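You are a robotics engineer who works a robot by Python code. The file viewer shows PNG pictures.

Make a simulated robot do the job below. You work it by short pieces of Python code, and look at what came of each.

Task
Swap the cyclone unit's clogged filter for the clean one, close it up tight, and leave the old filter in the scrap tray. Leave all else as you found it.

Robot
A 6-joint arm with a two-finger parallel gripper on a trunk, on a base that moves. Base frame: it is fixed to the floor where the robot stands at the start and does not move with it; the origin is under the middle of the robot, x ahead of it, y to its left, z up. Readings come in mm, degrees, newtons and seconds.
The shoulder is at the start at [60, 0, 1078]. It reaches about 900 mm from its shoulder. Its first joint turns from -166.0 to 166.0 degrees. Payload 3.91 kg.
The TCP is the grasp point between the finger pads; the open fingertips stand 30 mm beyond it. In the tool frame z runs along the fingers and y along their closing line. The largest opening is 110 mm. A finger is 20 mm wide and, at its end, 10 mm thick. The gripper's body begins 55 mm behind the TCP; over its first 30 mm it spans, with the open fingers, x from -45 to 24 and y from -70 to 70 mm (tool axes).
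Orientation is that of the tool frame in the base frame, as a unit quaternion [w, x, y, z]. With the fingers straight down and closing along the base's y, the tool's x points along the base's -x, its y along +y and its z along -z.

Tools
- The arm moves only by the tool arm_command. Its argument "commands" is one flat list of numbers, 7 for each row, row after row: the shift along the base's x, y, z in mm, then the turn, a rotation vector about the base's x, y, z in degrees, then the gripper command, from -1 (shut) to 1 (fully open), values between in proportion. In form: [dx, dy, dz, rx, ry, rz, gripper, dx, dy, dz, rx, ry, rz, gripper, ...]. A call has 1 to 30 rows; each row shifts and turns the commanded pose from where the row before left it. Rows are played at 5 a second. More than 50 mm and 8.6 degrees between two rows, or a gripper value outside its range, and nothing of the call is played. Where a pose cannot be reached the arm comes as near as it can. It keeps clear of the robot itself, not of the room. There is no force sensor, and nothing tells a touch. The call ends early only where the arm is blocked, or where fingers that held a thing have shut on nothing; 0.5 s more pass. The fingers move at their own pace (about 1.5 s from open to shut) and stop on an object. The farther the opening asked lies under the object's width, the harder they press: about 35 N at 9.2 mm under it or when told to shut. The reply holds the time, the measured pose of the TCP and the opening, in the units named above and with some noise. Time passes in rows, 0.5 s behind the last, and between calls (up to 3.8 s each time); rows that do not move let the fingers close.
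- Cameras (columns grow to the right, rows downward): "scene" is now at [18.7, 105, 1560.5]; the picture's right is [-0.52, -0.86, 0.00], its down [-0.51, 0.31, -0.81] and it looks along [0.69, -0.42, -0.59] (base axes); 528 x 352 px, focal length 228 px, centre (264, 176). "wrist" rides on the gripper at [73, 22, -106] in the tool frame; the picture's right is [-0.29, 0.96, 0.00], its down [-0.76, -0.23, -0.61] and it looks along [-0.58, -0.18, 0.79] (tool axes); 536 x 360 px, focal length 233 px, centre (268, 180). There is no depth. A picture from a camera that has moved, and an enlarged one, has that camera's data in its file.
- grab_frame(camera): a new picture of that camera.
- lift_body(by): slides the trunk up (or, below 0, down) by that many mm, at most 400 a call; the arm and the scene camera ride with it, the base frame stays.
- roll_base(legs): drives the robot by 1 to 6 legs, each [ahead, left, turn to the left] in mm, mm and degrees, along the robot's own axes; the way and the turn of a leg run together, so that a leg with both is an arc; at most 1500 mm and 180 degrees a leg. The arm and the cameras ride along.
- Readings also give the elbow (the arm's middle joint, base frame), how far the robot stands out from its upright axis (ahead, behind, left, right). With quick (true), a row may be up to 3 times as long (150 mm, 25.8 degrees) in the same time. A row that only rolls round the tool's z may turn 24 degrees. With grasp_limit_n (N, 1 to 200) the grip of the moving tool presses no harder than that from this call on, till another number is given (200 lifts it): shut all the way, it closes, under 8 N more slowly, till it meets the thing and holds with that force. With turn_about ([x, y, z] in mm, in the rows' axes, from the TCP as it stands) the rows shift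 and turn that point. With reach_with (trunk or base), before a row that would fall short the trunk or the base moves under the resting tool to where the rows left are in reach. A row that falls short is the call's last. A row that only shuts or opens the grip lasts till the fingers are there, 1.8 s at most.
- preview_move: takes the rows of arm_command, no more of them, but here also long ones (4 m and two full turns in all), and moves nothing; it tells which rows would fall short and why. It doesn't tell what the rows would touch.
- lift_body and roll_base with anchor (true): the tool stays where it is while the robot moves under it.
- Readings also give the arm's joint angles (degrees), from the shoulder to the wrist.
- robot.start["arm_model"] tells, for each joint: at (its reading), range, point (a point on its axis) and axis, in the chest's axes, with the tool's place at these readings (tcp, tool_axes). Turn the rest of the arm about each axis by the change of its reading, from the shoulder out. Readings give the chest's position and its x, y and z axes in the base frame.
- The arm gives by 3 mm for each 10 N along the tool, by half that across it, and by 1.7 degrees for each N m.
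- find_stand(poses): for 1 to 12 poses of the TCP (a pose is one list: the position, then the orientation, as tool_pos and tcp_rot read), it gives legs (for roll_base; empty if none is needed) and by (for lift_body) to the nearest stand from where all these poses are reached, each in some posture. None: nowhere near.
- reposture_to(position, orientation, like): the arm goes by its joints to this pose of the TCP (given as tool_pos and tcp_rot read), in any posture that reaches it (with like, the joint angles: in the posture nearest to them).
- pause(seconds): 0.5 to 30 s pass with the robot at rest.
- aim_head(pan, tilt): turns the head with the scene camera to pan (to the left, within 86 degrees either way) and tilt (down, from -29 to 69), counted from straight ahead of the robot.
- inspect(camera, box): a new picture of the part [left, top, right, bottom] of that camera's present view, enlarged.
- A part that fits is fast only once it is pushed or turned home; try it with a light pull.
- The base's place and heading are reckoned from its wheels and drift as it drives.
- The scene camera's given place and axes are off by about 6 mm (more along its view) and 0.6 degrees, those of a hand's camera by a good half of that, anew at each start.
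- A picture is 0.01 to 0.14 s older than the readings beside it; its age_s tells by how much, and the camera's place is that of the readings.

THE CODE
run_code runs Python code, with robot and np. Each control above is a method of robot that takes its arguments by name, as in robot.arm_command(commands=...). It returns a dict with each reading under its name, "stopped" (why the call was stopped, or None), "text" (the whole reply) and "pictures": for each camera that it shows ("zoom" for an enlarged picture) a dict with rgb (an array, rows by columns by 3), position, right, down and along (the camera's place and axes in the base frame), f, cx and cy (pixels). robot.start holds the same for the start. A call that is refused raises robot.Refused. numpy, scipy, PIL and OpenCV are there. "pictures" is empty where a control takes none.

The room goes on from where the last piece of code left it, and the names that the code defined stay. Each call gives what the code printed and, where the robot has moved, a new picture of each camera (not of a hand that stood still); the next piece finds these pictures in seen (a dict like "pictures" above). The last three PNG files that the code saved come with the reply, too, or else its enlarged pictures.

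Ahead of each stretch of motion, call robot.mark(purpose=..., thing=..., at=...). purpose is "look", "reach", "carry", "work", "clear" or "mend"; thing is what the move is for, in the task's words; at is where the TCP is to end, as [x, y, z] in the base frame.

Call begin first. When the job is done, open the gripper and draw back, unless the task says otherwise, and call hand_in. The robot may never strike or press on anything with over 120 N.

Request:
begin()

```text
The code runs in /workdir/runs/start0.
clock: 0.0
tool_pos: [253.8, -306.0, 1261.4]
tcp_rot: [0.0, 0.0, 1.0, -0.001]
grip_width: 110.1
joint angles: [57.8, 8.7, 0.0, 72.1, 0.0, 99.1, -57.8]
elbow: [75.5, -21.8, 1442.8]
trunk travel left (down, up): [-518.0, 72.0]
robot x, y, heading: [-0.2, 3.5, -0.3]
stands out: [306.0, 296.0, 296.0, 376.0]
chest position: [0.3, -0.7, 1077.3]
chest axes: [[1.0, 0.0, 0.0], [0.0, 1.0, 0.0001], [0.0, -0.0001, 1.0]]
head pan, tilt: [-31.2, 36.4]
at 0 s; pictures: scene, wrist
```

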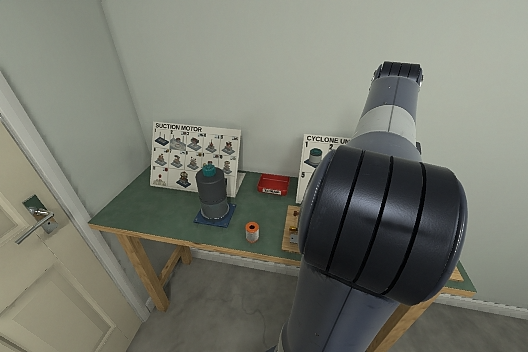

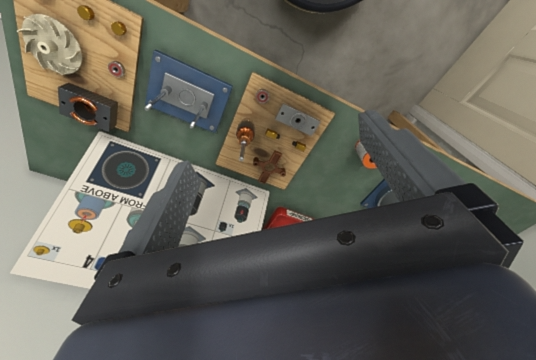

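```python
import json
print({k:v for k,v in robot.start.items() if k not in ('pictures',)})
for c,p in robot.start['pictures'].items():
    print(c,{k:v for k,v in p.items() if k!='rgb'})
from PIL import Image
def insp(cam,box,name):
    r=robot.inspect(camera=cam,box=box)
    p=r['pictures']['zoom']
    Image.fromarray(p['rgb']).save(name+'.png')
    return p
a=insp('scene',[145,115,250,200],'a')
b=insp('scene',[180,155,300,250],'b')
c=insp('scene',[285,125,365,205],'c')
print({k:v for k,v in a.items() if k!='rgb'},a['rgb'].shape)
```

```text
{'stopped': None, 'text': 'clock: 0.0\ntool_pos: [253.8, -306.0, 1261.4]\ntcp_rot: [0.0, 0.0, 1.0, -0.001]\ngrip_width: 110.1\njoint angles: [57.8, 8.7, 0.0, 72.1, 0.0, 99.1, -57.8]\nelbow: [75.5, -21.8, 1442.8]\ntrunk travel left (down, up): [-518.0, 72.0]\nrobot x, y, heading: [-0.2, 3.5, -0.3]\nstands out: [306.0, 296.0, 296.0, 376.0]\nchest position: [0.3, -0.7, 1077.3]\nchest axes: [[1.0, 0.0, 0.0], [0.0, 1.0, 0.0001], [0.0, -0.0001, 1.0]]\nhead pan, tilt: [-31.2, 36.4]', 'clock': 0.0, 'tool_pos': [253.8, -306.0, 1261.4], 'tcp_rot': [0.0, 0.0, 1.0, -0.001], 'grip_width': 110.1, 'joint angles': [57.8, 8.7, 0.0, 72.1, 0.0, 99.1, -57.8], 'elbow': [75.5, -21.8, 1442.8], 'trunk travel left (down, up)': [-518.0, 72.0], 'robot x, y, heading': [-0.2, 3.5, -0.3], 'stands out': [306.0, 296.0, 296.0, 376.0], 'chest position': [0.3, -0.7, 1077.3], 'chest axes': [[1.0, 0.0, 0.0], [0.0, 1.0, 0.0001], [0.0, -0.0001, 1.0]], 'head pan, tilt': [-31.2, 36.4], 'arm_model': {'at': [57.76, 8.75, 0.0, 72.12, 0.0, 99.13, -57.76], 'range': [[-164.0, 164.0], [-84.0, 118.0], [0.0, 0.0], [2.0, 152.0], [-164.0, 164.0], [-115.0, 115.0], [-172.0, 172.0]], 'point': [[60.0, 0.1, -165.5], [59.9, 0.1, 0.2], [68.8, -13.9, 108.1], [73.6, -21.6, 364.5], [132.8, -115.4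, 351.9], [253.1, -306.2, 388.2], [253.1, -306.2, 318.2]], 'axis': [[0.0, -0.0001, -1.0], [0.8458, 0.5335, 0.0], [0.0, 0.0, 0.0], [0.8458, 0.5335, 0.0], [0.5267, -0.8351, 0.1588], [0.8458, 0.5334, -0.0001], [0.0, -0.0002, -1.0]], 'slides': [False, False, False, False, False, False, False], 'tcp': [253.1, -306.3, 183.2], 'tool_axes': [[-1.0, 0.0, 0.0], [0.0, 1.0, -0.0002], [0.0, -0.0002, -1.0]]}}
scene {'position': array([  18.7,  105. , 1560.5]), 'right': array([-0.5185, -0.8551,  0.    ]), 'down': array([-0.5072,  0.3076, -0.805 ]), 'along': array([ 0.6884, -0.4174, -0.5932]), 'f': 228.0, 'cx': 264.0, 'cy': 176.0, 'age_s': 0.045}
wrist {'position': array([ 181.3, -283.5, 1366.6]), 'right': array([ 2.897e-01,  9.572e-01, -8.000e-04]), 'down': array([ 0.7599, -0.2294,  0.6082]), 'along': array([ 0.5819, -0.1768, -0.7938]), 'f': 233.3, 'cx': 268.0, 'cy': 180.0, 'age_s': 0.053}
{'position': array([  18.7,  105. , 1560.5]), 'right': array([-0.5185, -0.8551,  0.    ]), 'down': array([-0.5072,  0.3076, -0.805 ]), 'along': array([ 0.6884, -0.4174, -0.5932]), 'f': 944.2, 'cx': 539.4, 'cy': 252.6, 'age_s': 0.045} (352, 528, 3)
at 0 s; pictures: a.png, b.png, c.png
```

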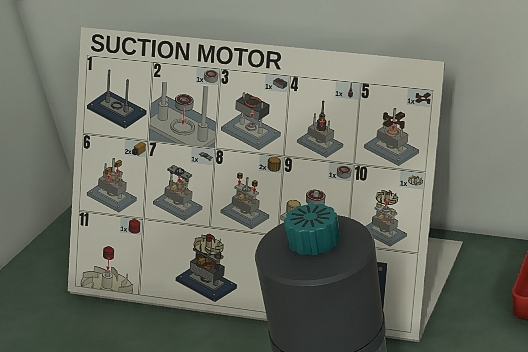

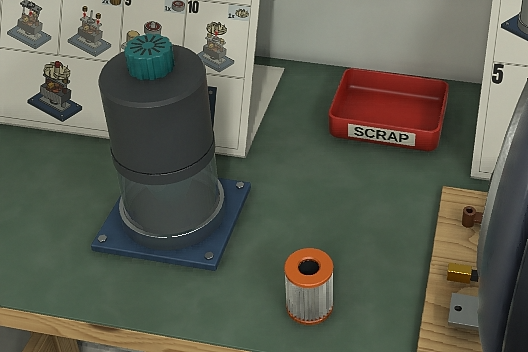

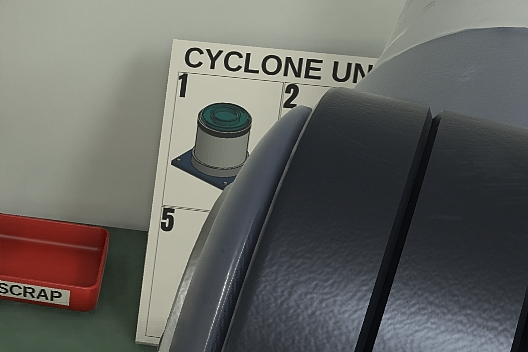

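```python
def rot180(name):
    im=Image.open(name+'.png').rotate(180); im=im.resize((im.width*2,im.height*2),Image.LANCZOS); im.save(name+'.png')
a=insp('wrist',[0,120,280,300],'a');rot180('a')
b=insp('wrist',[10,170,170,290],'b');rot180('b')
c=insp('wrist',[160,160,280,250],'c');rot180('c')
```

```text
at 0 s; pictures: a.png, b.png, c.png
```

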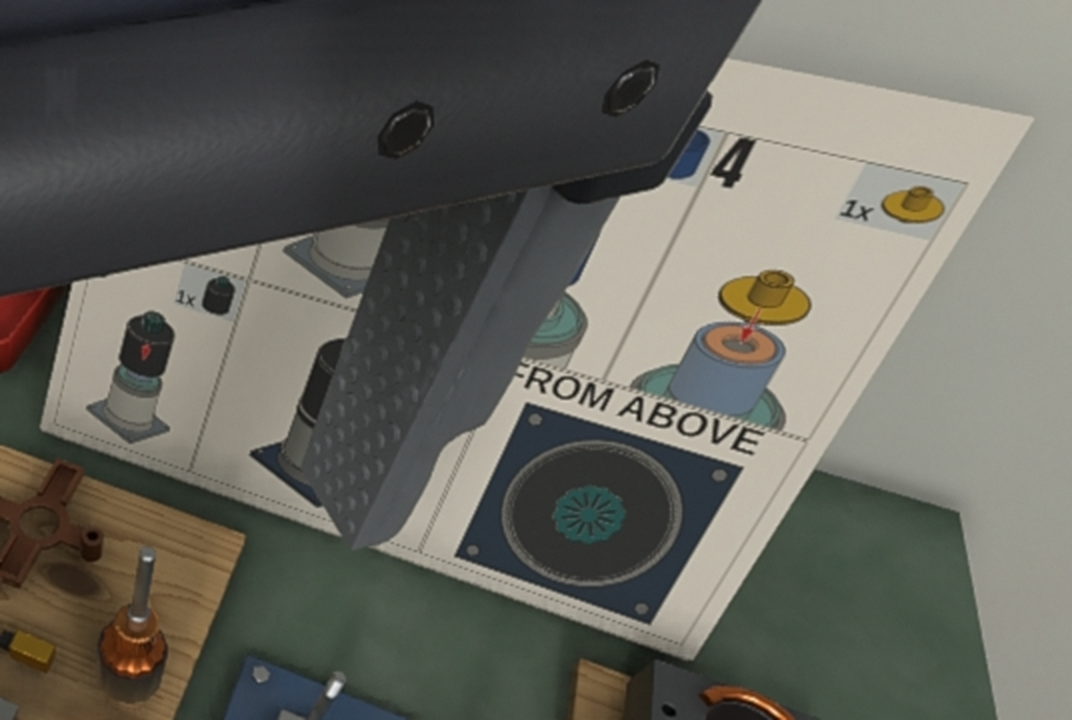

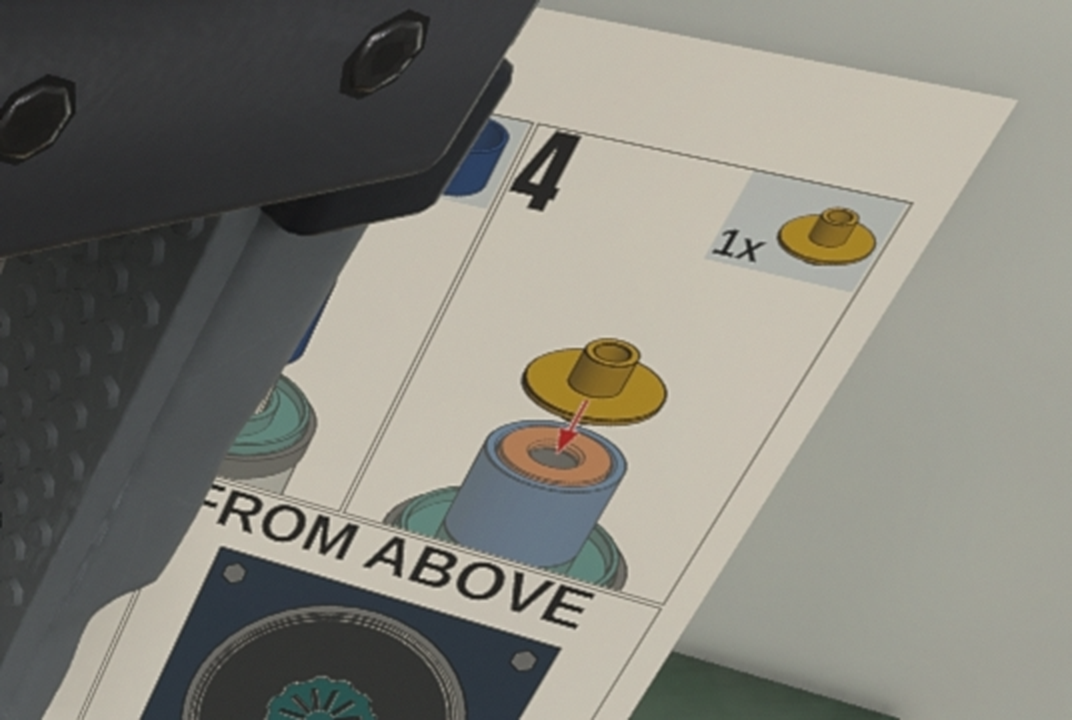

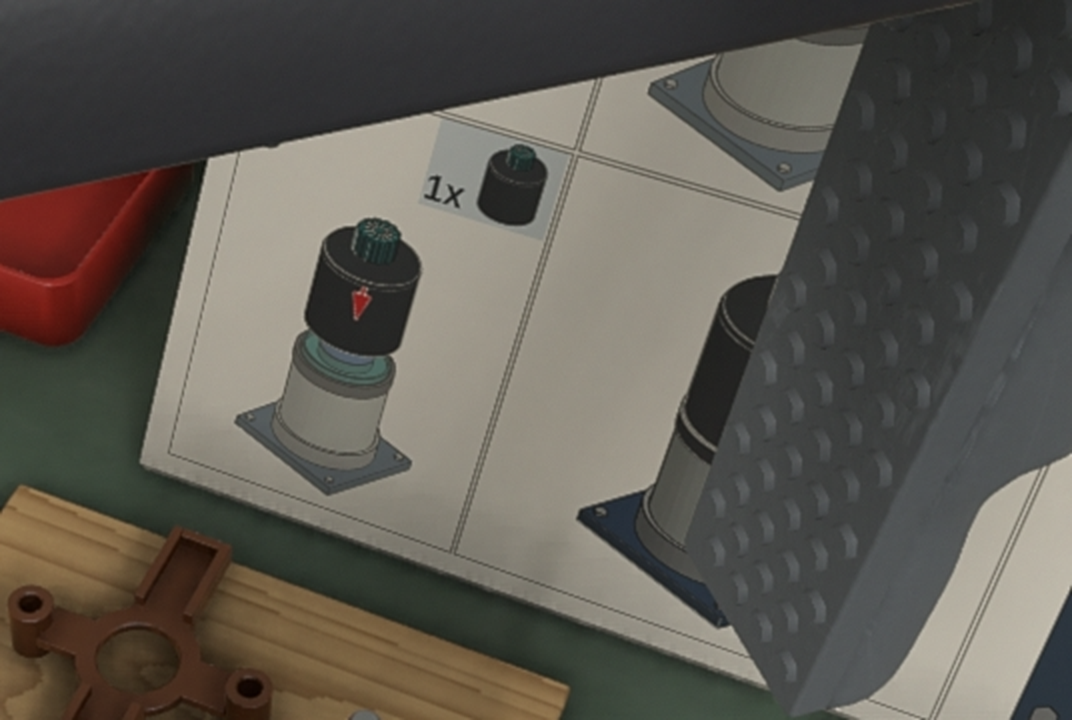

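```python
from scipy.spatial.transform import Rotation as Rot
def ray(p,u,v):
    d=p['along']+p['right']*(u-p['cx'])/p['f']+p['down']*(v-p['cy'])/p['f']
    return np.array(p['position'],float),d/np.linalg.norm(d)
def onz(p,u,v,z):
    o,d=ray(p,u,v); return o+d*(z-o[2])/d[2]
def proj(p,X):
    X=np.asarray(X,float)-p['position']
    w=X@p['along']
    return np.stack([p['cx']+p['f']*(X@p['right'])/w,p['cy']+p['f']*(X@p['down'])/w],-1)
def tri(*obs):
    A=np.zeros((3,3));b=np.zeros(3);rs=[]
    for p,u,v in obs:
        o,d=ray(p,u,v);M=np.eye(3)-np.outer(d,d);A+=M;b+=M@o;rs.append((o,M))
    X=np.linalg.solve(A,b)
    return X,[round(float(np.linalg.norm(M@(X-o))),1) for o,M in rs]
def insp2(cam,box,name,s=2):
    r=robot.inspect(camera=cam,box=box)
    p=dict(r['pictures']['zoom'])
    im=Image.fromarray(p['rgb']); im=im.resize((im.width*s,im.height*s),Image.LANCZOS); im.save(name+'.png')
    p['rgb']=np.array(im);p['f']*=s;p['cx']*=s;p['cy']*=s
    return p
np.set_printoptions(precision=1,suppress=True)
S1=insp2('scene',[236,195,311,255],'a')
W1=insp2('wrist',[230,60,410,200],'b')
S2=insp2('scene',[170,160,270,232],'c')
```

```text
at 0 s; pictures: a.png, b.png, c.png
```

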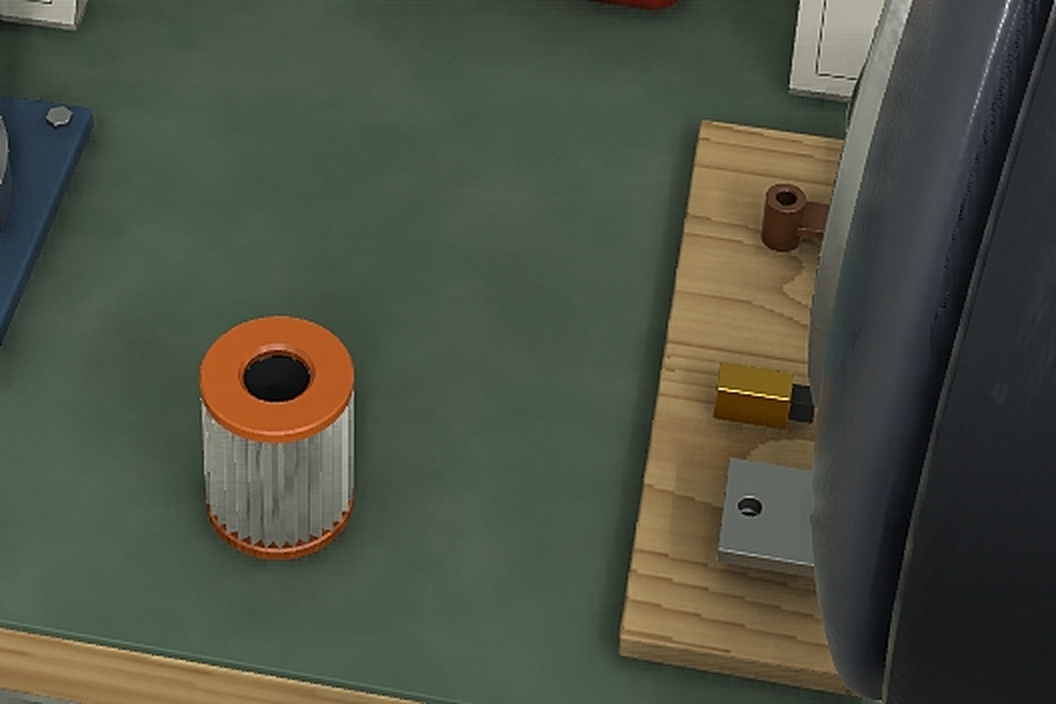

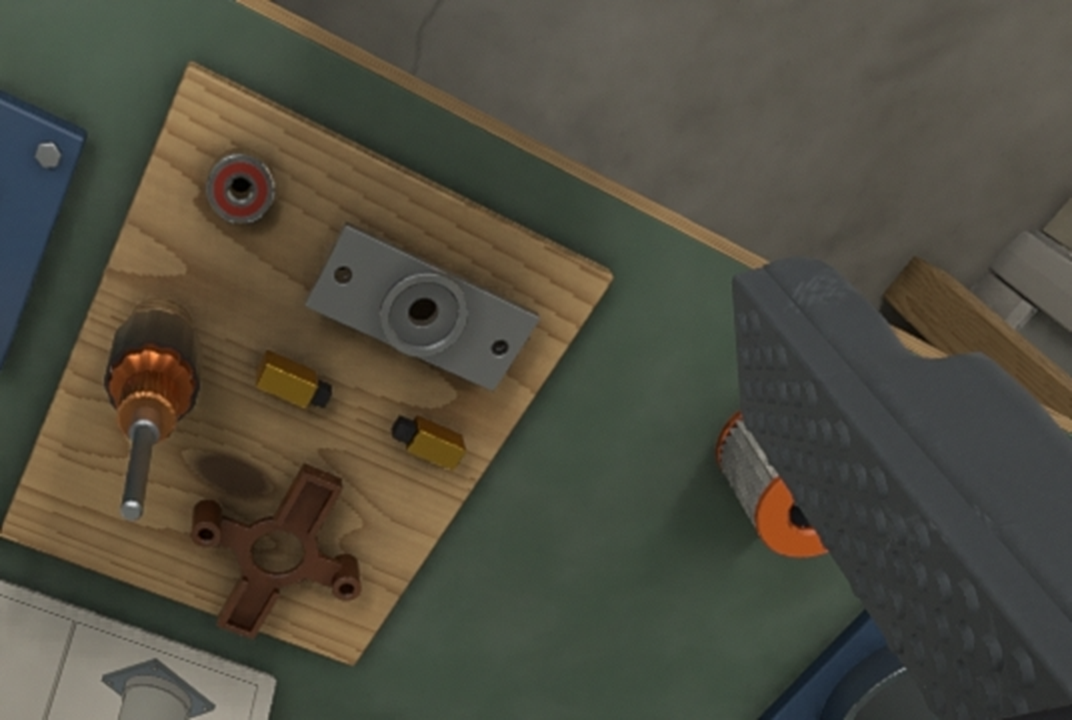

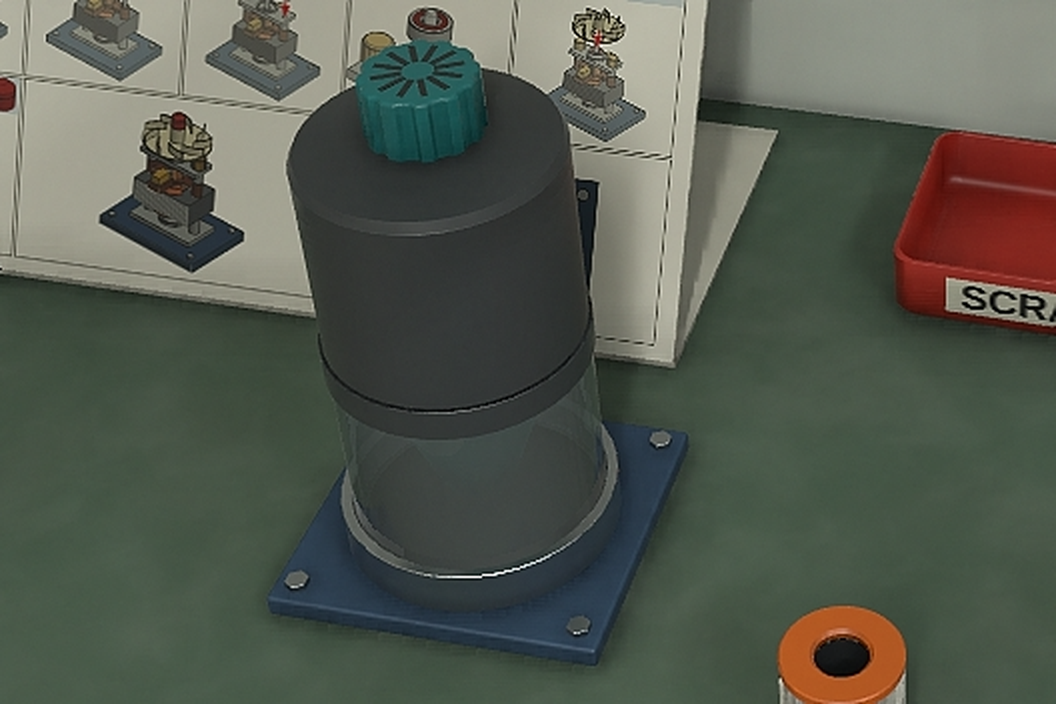

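```python
print('board near corner',tri((S1,621,637),(W1,611,277)))
print('board far corner',tri((S1,702,121),(W1,354,664)))
print('hole',tri((S1,749,506),(W1,500,347)))
print('post',tri((S1,786,197),(W1,346,587)))
print('sheet corner',tri((S1,790,90),(W1,275,679)))
print('filter top',tri((S1,277,373),(W1,806,514)))
for z in (850,860,870):
    print(z,[onz(S2,*q,z+10) for q in [(296,578),(579,624),(660,438)]], onz(S1,279,500,z))
```

```text
board near corner (array([ 407.6, -202.1,  878.9]), [0.3, 0.3])
board far corner (array([ 581.9, -358.4,  874. ]), [2.9, 2.9])
hole (array([ 415.5, -253.7,  898. ]), [0.6, 0.6])
post (array([ 519.1, -347.3,  893.4]), [1.9, 1.9])
sheet corner (array([ 587. , -403.8,  864.3]), [3.5, 3.5])
filter top (array([ 512.5, -143.7,  930. ]), [1.7, 1.7])
850 [array([720.2,   6.1, 860. ]), array([634.8, -85.7, 860. ]), array([ 718. , -161.3,  860. ])] [ 525.2 -149.4  850. ]
860 [array([710.2,   7.5, 870. ]), array([626., -83., 870.]), array([ 708. , -157.5,  870. ])] [ 518.1 -145.8  860. ]
870 [array([700.2,   8.9, 880. ]), array([617.2, -80.2, 880. ]), array([ 698. , -153.7,  880. ])] [ 511.  -142.2  870. ]
at 0 s; pictures: none, as the robot has not moved
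```

```python
from scipy.optimize import least_squares
from PIL import ImageDraw
def fitc(p,pts,z):
    P=np.array([onz(p,u,v,z)[:2] for u,v in pts])
    c=P.mean(0)
    r=least_squares(lambda q:np.linalg.norm(P-q[:2],axis=1)-q[2],[*c,30])
    return r.x,round(float(np.std(r.fun)),2)
def overlay(p,circles,name,pts=()):
    im=Image.fromarray(p['rgb']).copy();d=ImageDraw.Draw(im)
    t=np.linspace(0,2*np.pi,90)
    for (x,y,z,r) in circles:
        q=proj(p,np.stack([x+r*np.cos(t),y+r*np.sin(t),z+0*t],1))
        for a in q: d.ellipse([a[0]-1,a[1]-1,a[0]+1,a[1]+1],fill=(255,255,0))
    for X in pts:
        a=proj(p,X);d.ellipse([a[0]-3,a[1]-3,a[0]+3,a[1]+3],fill=(255,0,255))
    im.save(name+'.png')
U=np.array([704,-74.])
def zat(p,u,v,xy):
    o,d=ray(p,u,v);t=((xy-o[:2])@d[:2])/(d[:2]@d[:2]);return o+t*d
print('knob top',zat(S2,418,69,U))
for z in (1080,1090,1100,1110):
    print(z,'knob',fitc(S2,[(357,80),(480,62),(425,41),(415,103),(385,47),(460,88)],z))
for z in (1050,1060,1070,1080):
    print(z,'cover top',fitc(S2,[(287,165),(320,218),(400,236),(500,215),(570,135),(550,180)],z))
for z in (960,970,980,990):
    print(z,'seam',fitc(S2,[(320,340),(350,392),(430,413),(520,395),(570,360),(591,315)],z))
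for z in (920,925,930):
    print(z,'filter top',fitc(S1,[(201,375),(354,372),(277,316),(277,433)],z))
print('filter bottom',fitc(S1,[(208,515),(235,548),(277,560),(320,548),(350,515)],865))
S0=robot.start['pictures']['scene']
for n,q in dict(tl=(88,224),tb=(150,165),fr=(299,264),fr2=(476,292),sh1=(150,186),sh2=(236,197),sh3=(245,173)).items(): print(n,onz(S0,*q,865))
S3=insp2('scene',[245,165,305,205],'a')
S4=insp2('scene',[80,150,260,270],'b')
S5=insp2('scene',[190,160,230,186],'c')
```

```text
knob top [ 703.1  -77.4 1099.6]
1080 knob (array([731. , -84.6,  22.2]), 0.96)
1090 knob (array([716.2, -80.6,  21.8]), 0.94)
1100 knob (array([701.4, -76.7,  21.3]), 0.92)
1110 knob (array([686.6, -72.7,  20.9]), 0.9)
1050 cover top (array([721.3, -81.2,  53.8]), 0.21)
1060 cover top (array([707.6, -77.6,  52.8]), 0.21)
1070 cover top (array([693.8, -73.9,  51.7]), 0.2)
1080 cover top (array([680.1, -70.3,  50.6]), 0.2)
960 seam (array([724.3, -81.1,  55. ]), 0.18)
970 seam (array([712.6, -78. ,  54.1]), 0.17)
980 seam (array([700.8, -74.9,  53.2]), 0.17)
990 seam (array([689.1, -71.8,  52.3]), 0.17)
920 filter top (array([ 518. , -147.4,   23.6]), 0.11)
925 filter top (array([ 514.1, -145.4,   23.4]), 0.11)
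930 filter top (array([ 510.2, -143.4,   23.2]), 0.11)
filter bottom (array([ 514.8, -144.5,   23.5]), 0.13)
tl [914.1 385.4 865. ]
tb [1238.3   99.1  865. ]
fr [ 336.5 -225.8  865. ]
fr2 [ -17.2 -627.4  865. ]
sh1 [1042.7  131.2  865. ]
sh2 [ 753.8 -191.   865. ]
sh3 [ 900. -313.  865.]
at 0 s; pictures: a.png, b.png, c.png
```

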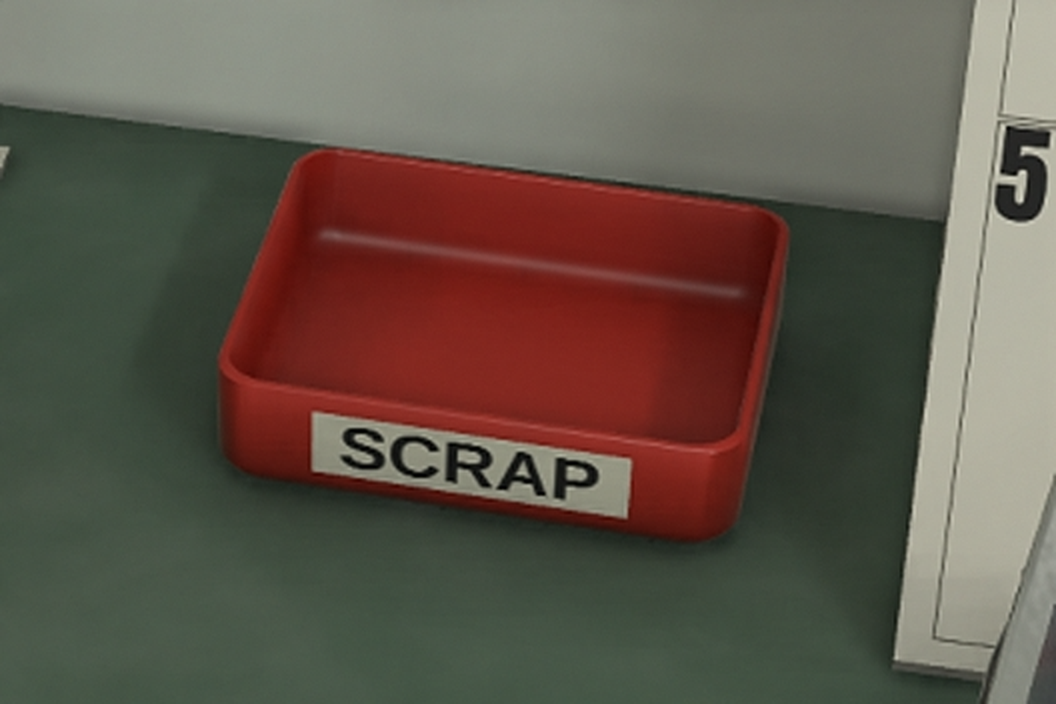

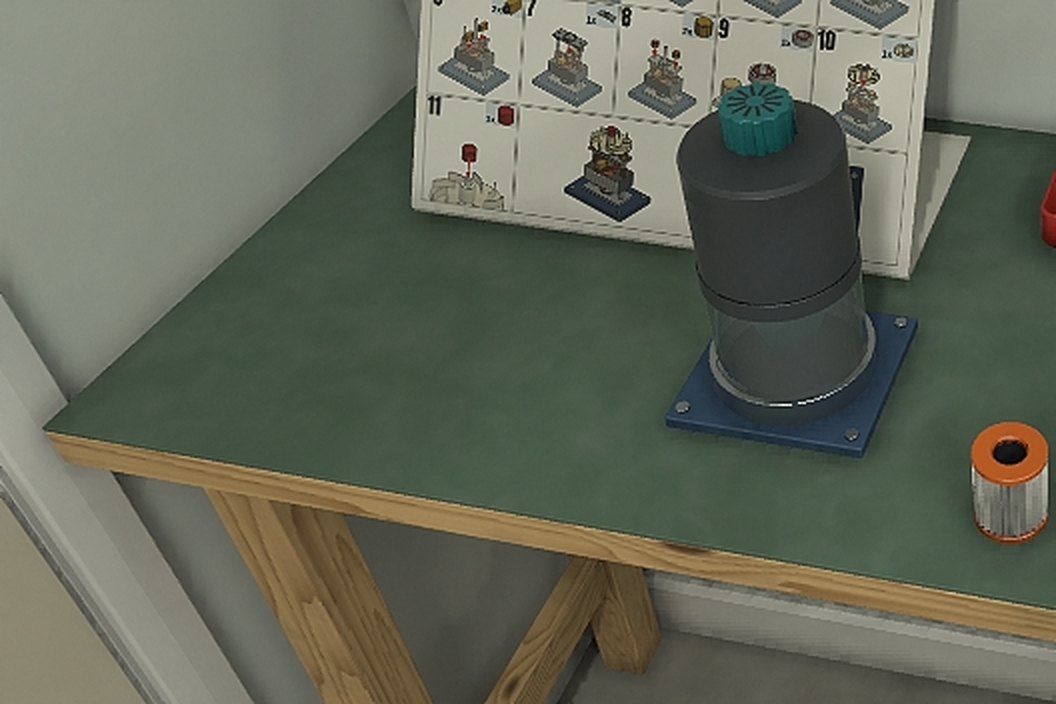

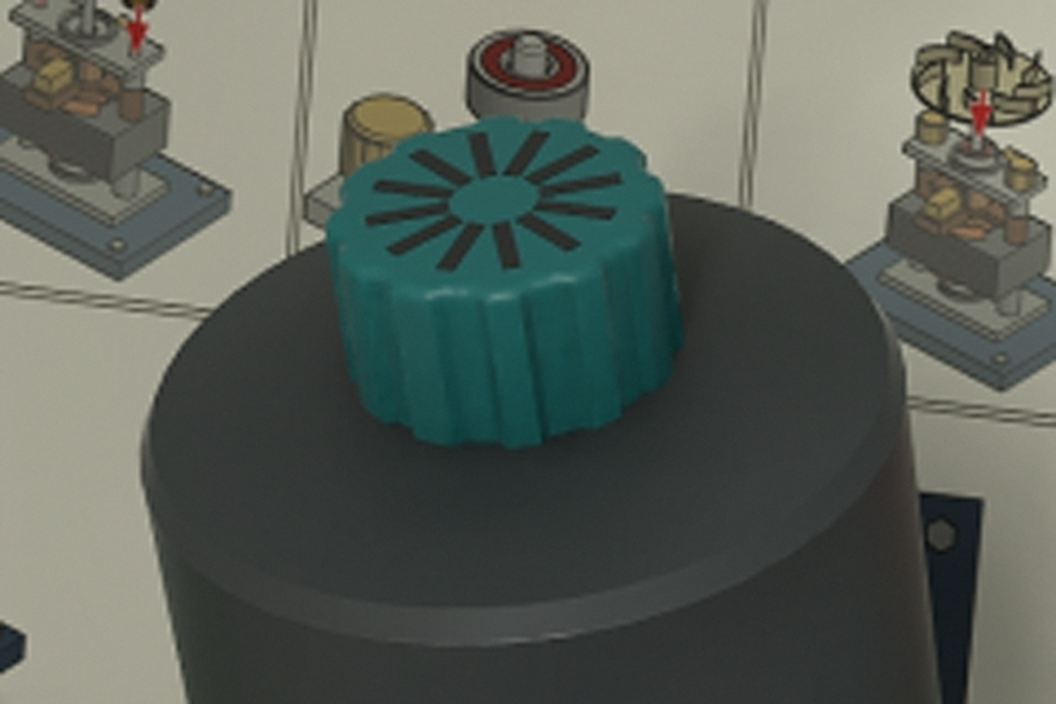

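```python
ZT=865
e1=np.array([np.cos(np.radians(47)),np.sin(np.radians(47))]);nn=np.array([e1[1],-e1[0]])
def bn(X): return np.array([X[:2]@e1,X[:2]@nn])
for z in (895,900,905):
    P=[onz(S3,*q,z) for q in [(212,372),(308,145),(795,207),(745,455)]]
    print(z,[bn(x) for x in P],np.mean(P,0))
print(bn(onz(S3,260,478,ZT)),bn(onz(S3,690,542,ZT)))
a=insp2('scene',[300,140,336,170],'a')
b=insp2('wrist',[222,178,266,228],'b');Image.open('b.png').rotate(180).save('b.png')
c=insp2('scene',[150,148,210,188],'c')
```

```text
895 [array([289.2, 742. ]), array([285.9, 847.5]), array([147. , 846.2]), array([147.4, 737. ])] [ 728.4 -382.   895. ]
900 [array([287.7, 736. ]), array([284.4, 840.7]), array([146.6, 839.5]), array([147., 731.])] [ 723.  -378.3  900. ]
905 [array([286.2, 730. ]), array([282.9, 833.9]), array([146.1, 832.7]), array([146.6, 725. ])] [ 717.7 -374.7  905. ]
[275.4 737. ] [159.8 734.8]
at 0 s; pictures: a.png, b.png, c.png
```

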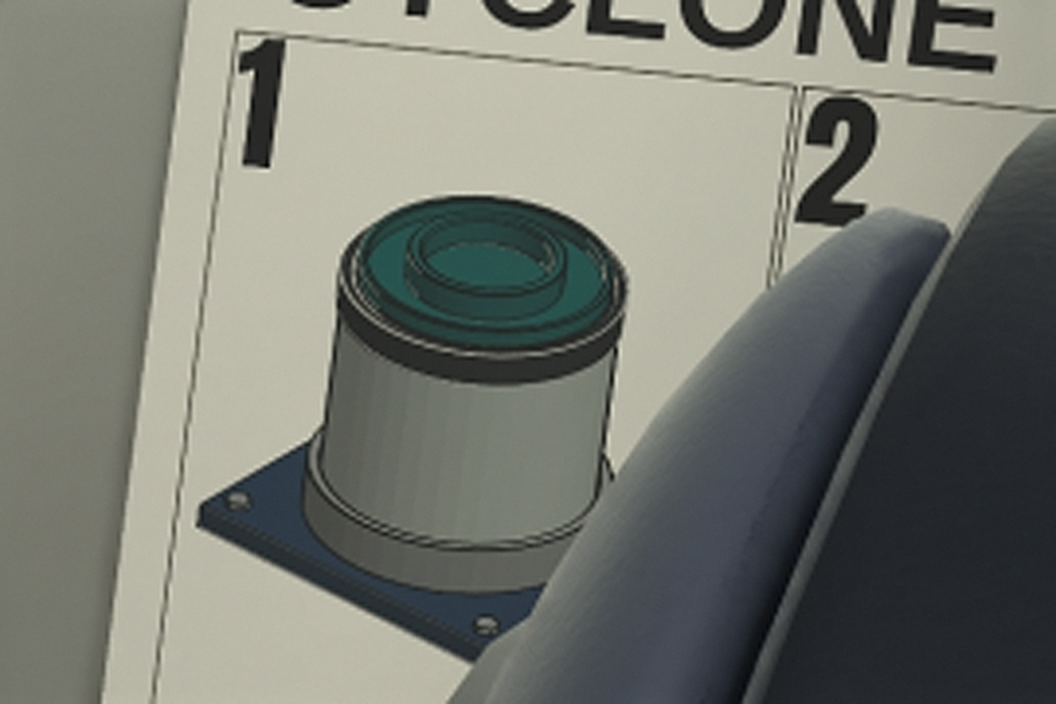

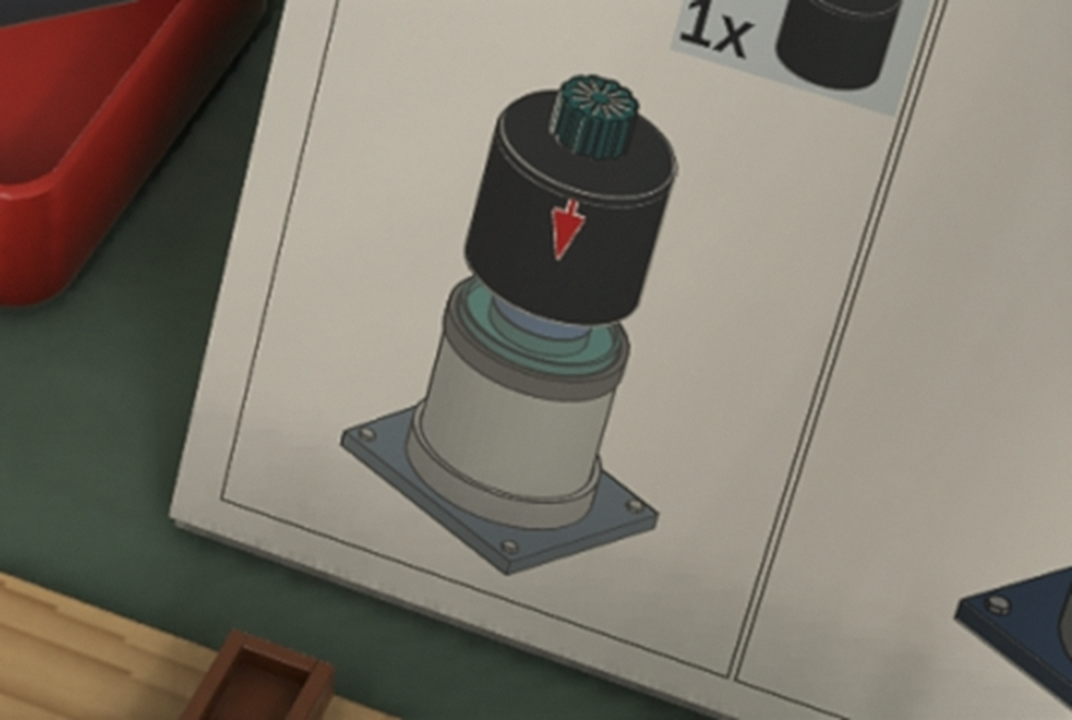

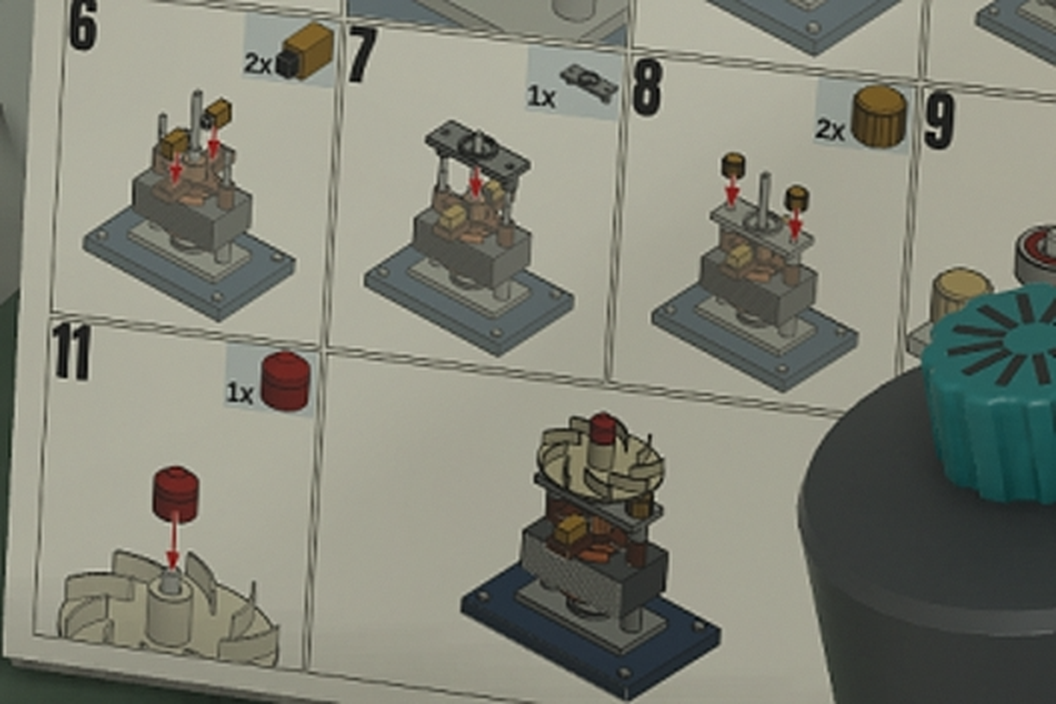

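```python
print([bn(onz(W1,*q,ZT)) for q in [(240,3),(750,265)]],[bn(onz(S4,*q,ZT)) for q in [(45,428),(500,520),(1050,607)]])
robot.mark(purpose='look',thing='floor beside the bench and the cyclone unit',at=robot.start['tool_pos'])
r=robot.aim_head(pan=3,tilt=48);print(r['text'])
```

```text
[array([-53.4, 413.1]), array([187. , 408.5])] [array([911. , 410.2]), array([563.6, 403.5]), array([205.6, 412.6])]
clock: 1.4
tool_pos: [253.8, -306.0, 1261.4]
tcp_rot: [0.0, 0.0, 1.0, -0.001]
grip_width: 110.1
joint angles: [57.8, 8.7, 0.0, 72.1, 0.0, 99.1, -57.8]
elbow: [75.5, -21.8, 1442.8]
trunk travel left (down, up): [-518.0, 72.0]
robot x, y, heading: [-0.2, 3.5, -0.3]
stands out: [306.0, 296.0, 296.0, 376.0]
chest position: [0.3, -0.7, 1077.3]
chest axes: [[1.0, 0.0, 0.0], [0.0, 1.0, 0.0001], [0.0, -0.0001, 1.0]]
head pan, tilt: [3.0, 48.0]
at 1 s; pictures: scene, wrist
```

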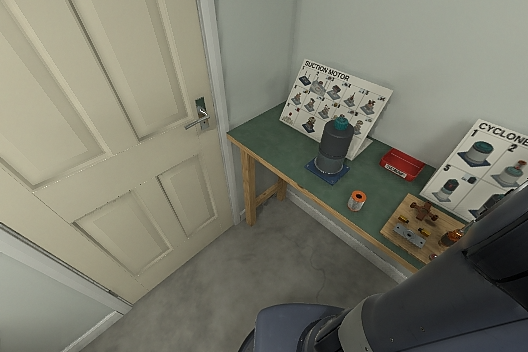

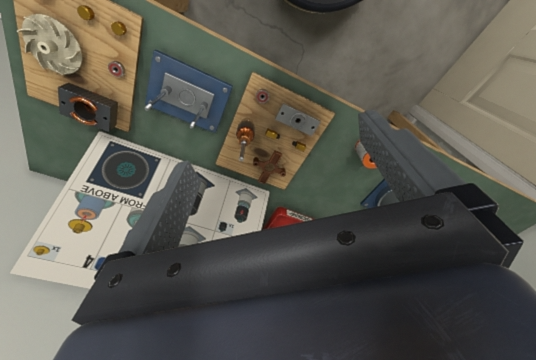

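```python
print({k:v for k,v in seen['scene'].items() if k!='rgb'})
a=insp2('scene',[450,125,528,185],'a')
robot.mark(purpose='reach',thing='cyclone unit',at=[236,-229,1261])
r=robot.roll_base(legs=[[178,257,-42.7]]);print(r['text'])
```

```text
{'position': array([  22.7,  157. , 1542.7]), 'right': array([ 0.1, -1. , -0. ]), 'down': array([-0.7, -0. , -0.7]), 'along': array([ 0.7,  0. , -0.7]), 'f': 228.0, 'cx': 264.0, 'cy': 176.0, 'age_s': 0.043}
clock: 3.7
tool_pos: [230.1, -228.2, 1260.1]
tcp_rot: [0.0, 0.37, 0.929, 0.0]
grip_width: 110.1
joint angles: [57.8, 8.7, 0.0, 72.1, 0.0, 99.1, -57.8]
elbow: [293.9, 99.5, 1443.0]
trunk travel left (down, up): [-518.0, 72.0]
robot x, y, heading: [257.6, 169.2, -43.4]
stands out: [307.0, 296.0, 296.0, 376.0]
chest position: [256.1, 167.9, 1078.8]
chest axes: [[0.7269, -0.6868, -0.0003], [0.6868, 0.7269, -0.0004], [0.0005, 0.0001, 1.0]]
head pan, tilt: [3.0, 48.0]
at 4 s; pictures: scene, wrist, a.png
```

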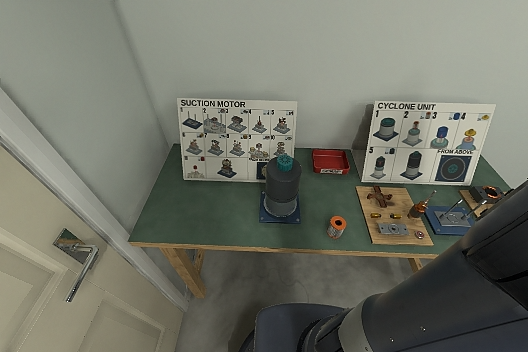

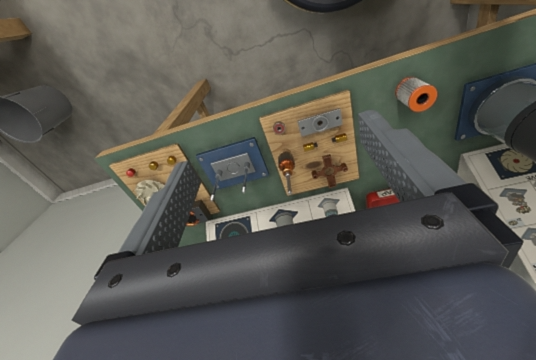

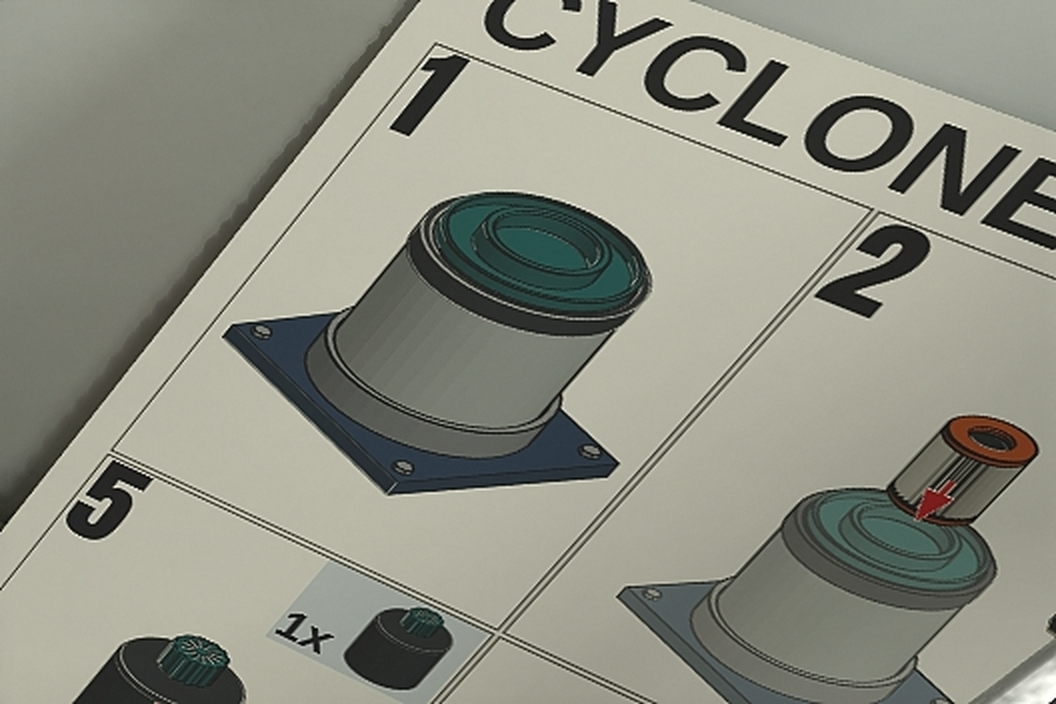

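```python
REF=seen['scene'];REFW=seen['wrist']
a=insp2('scene',[360,95,500,190],'a')
S6=insp2('scene',[245,148,365,240],'b')
W2=insp2('wrist',[386,60,536,160],'c')
```

```text
at 4 s; pictures: a.png, b.png, c.png
```

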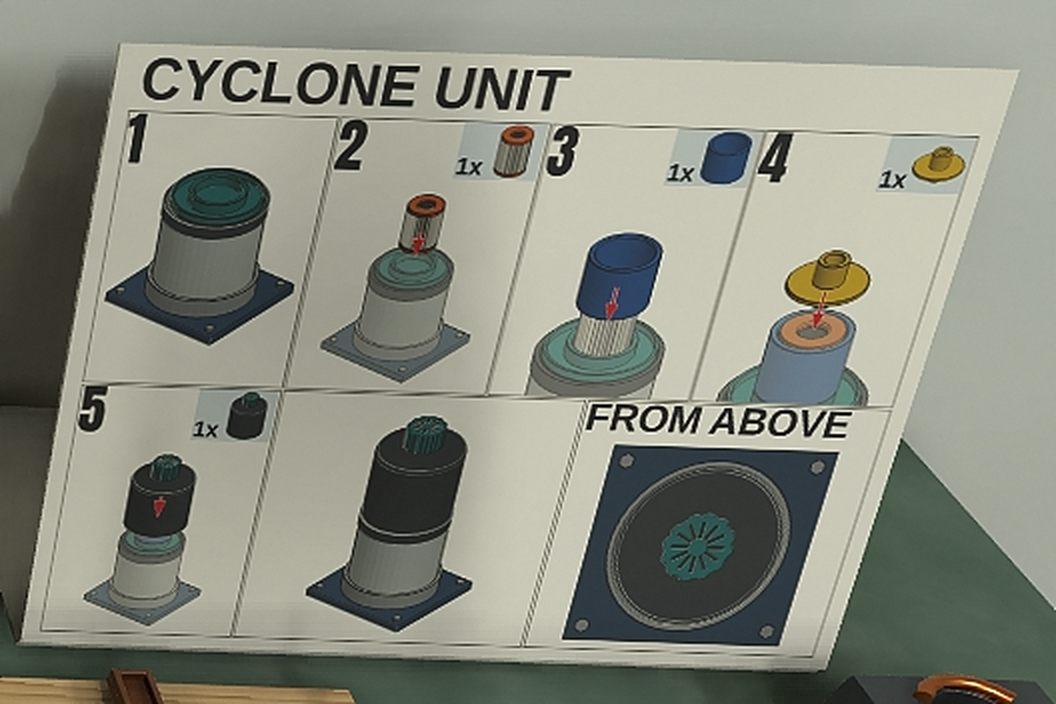

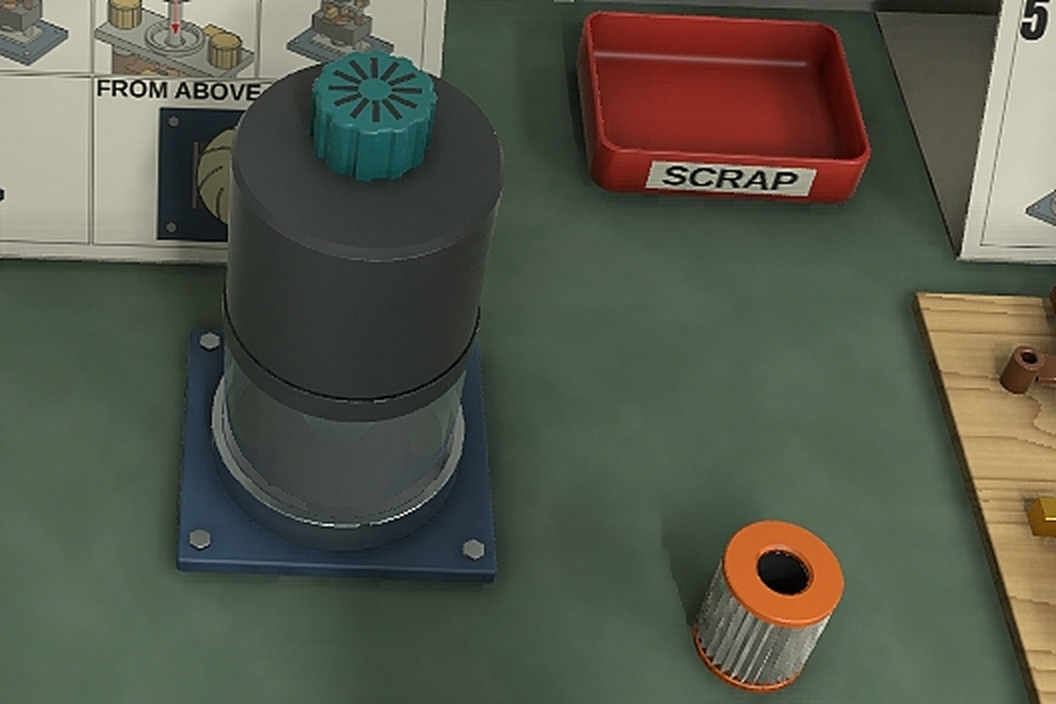

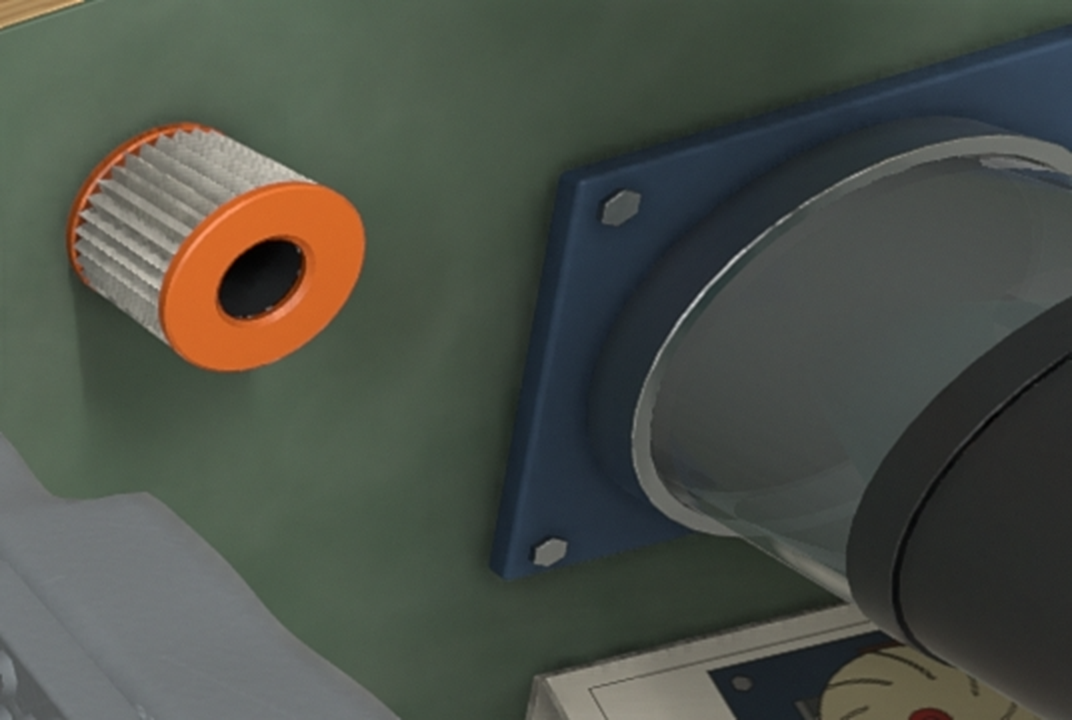

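```python
print('filter',tri((S6,784,570),(W2,265,279)))
print('bolt',tri((S6,473,549),(W2,622,207)))
print('knob 2 stands',tri((S6,375,89),(S2,418,69)))
print('bolt 2 stands',tri((S6,473,549),(S2,579,624)),tri((S6,200,538),(S2,296,578)))
B=[onz(S6,*q,876) for q in [(200,538),(473,549),(210,340)]];print(B,(B[1]+B[2])/2)
U=((B[1]+B[2])/2)[:2]
print(zat(S6,375,89,U))
for z in (970,975,980,985):
    print(z,fitc(S6,[(224,305),(245,355),(300,390),(360,400),(420,386),(465,348),(479,310)],z),fitc(W2,[(1065,351),(1000,405),(940,474),(905,540),(895,595),(910,645)],z))
CLOSED0=insp2('scene',[258,180,306,212],'a')
CLOSEDW0=insp2('wrist',[490,95,536,160],'b')
K0=insp2('scene',[262,150,308,181],'c')
```

```text
filter (array([ 510.1, -143.1,  929.2]), [3.3, 3.3])
bolt (array([613.1, -78.6, 883.8]), [3.0, 3.0])
knob 2 stands (array([ 689. ,  -72.5, 1107.2]), [2.0, 2.0])
bolt 2 stands (array([610.9, -77.2, 885.6]), [1.7, 1.7]) (array([689.3,  11.4, 889.8]), [1.2, 1.2])
[array([695.1,   7.2, 876. ]), array([613.3, -80.3, 876. ]), array([776.2, -67.4, 876. ])] [694.8 -73.9 876. ]
[ 692.6  -75.8 1099.8]
970 (array([699.9, -80.6,  54. ]), 0.37) (array([728. , -64. ,  61.9]), 0.13)
975 (array([697.2, -77.5,  53.6]), 0.36) (array([721.2, -65.2,  61.1]), 0.13)
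980 (array([694.4, -74.5,  53.1]), 0.36) (array([714.5, -66.5,  60.4]), 0.13)
985 (array([691.6, -71.5,  52.6]), 0.36) (array([707.7, -67.7,  59.6]), 0.13)
at 4 s; pictures: a.png, b.png, c.png
```

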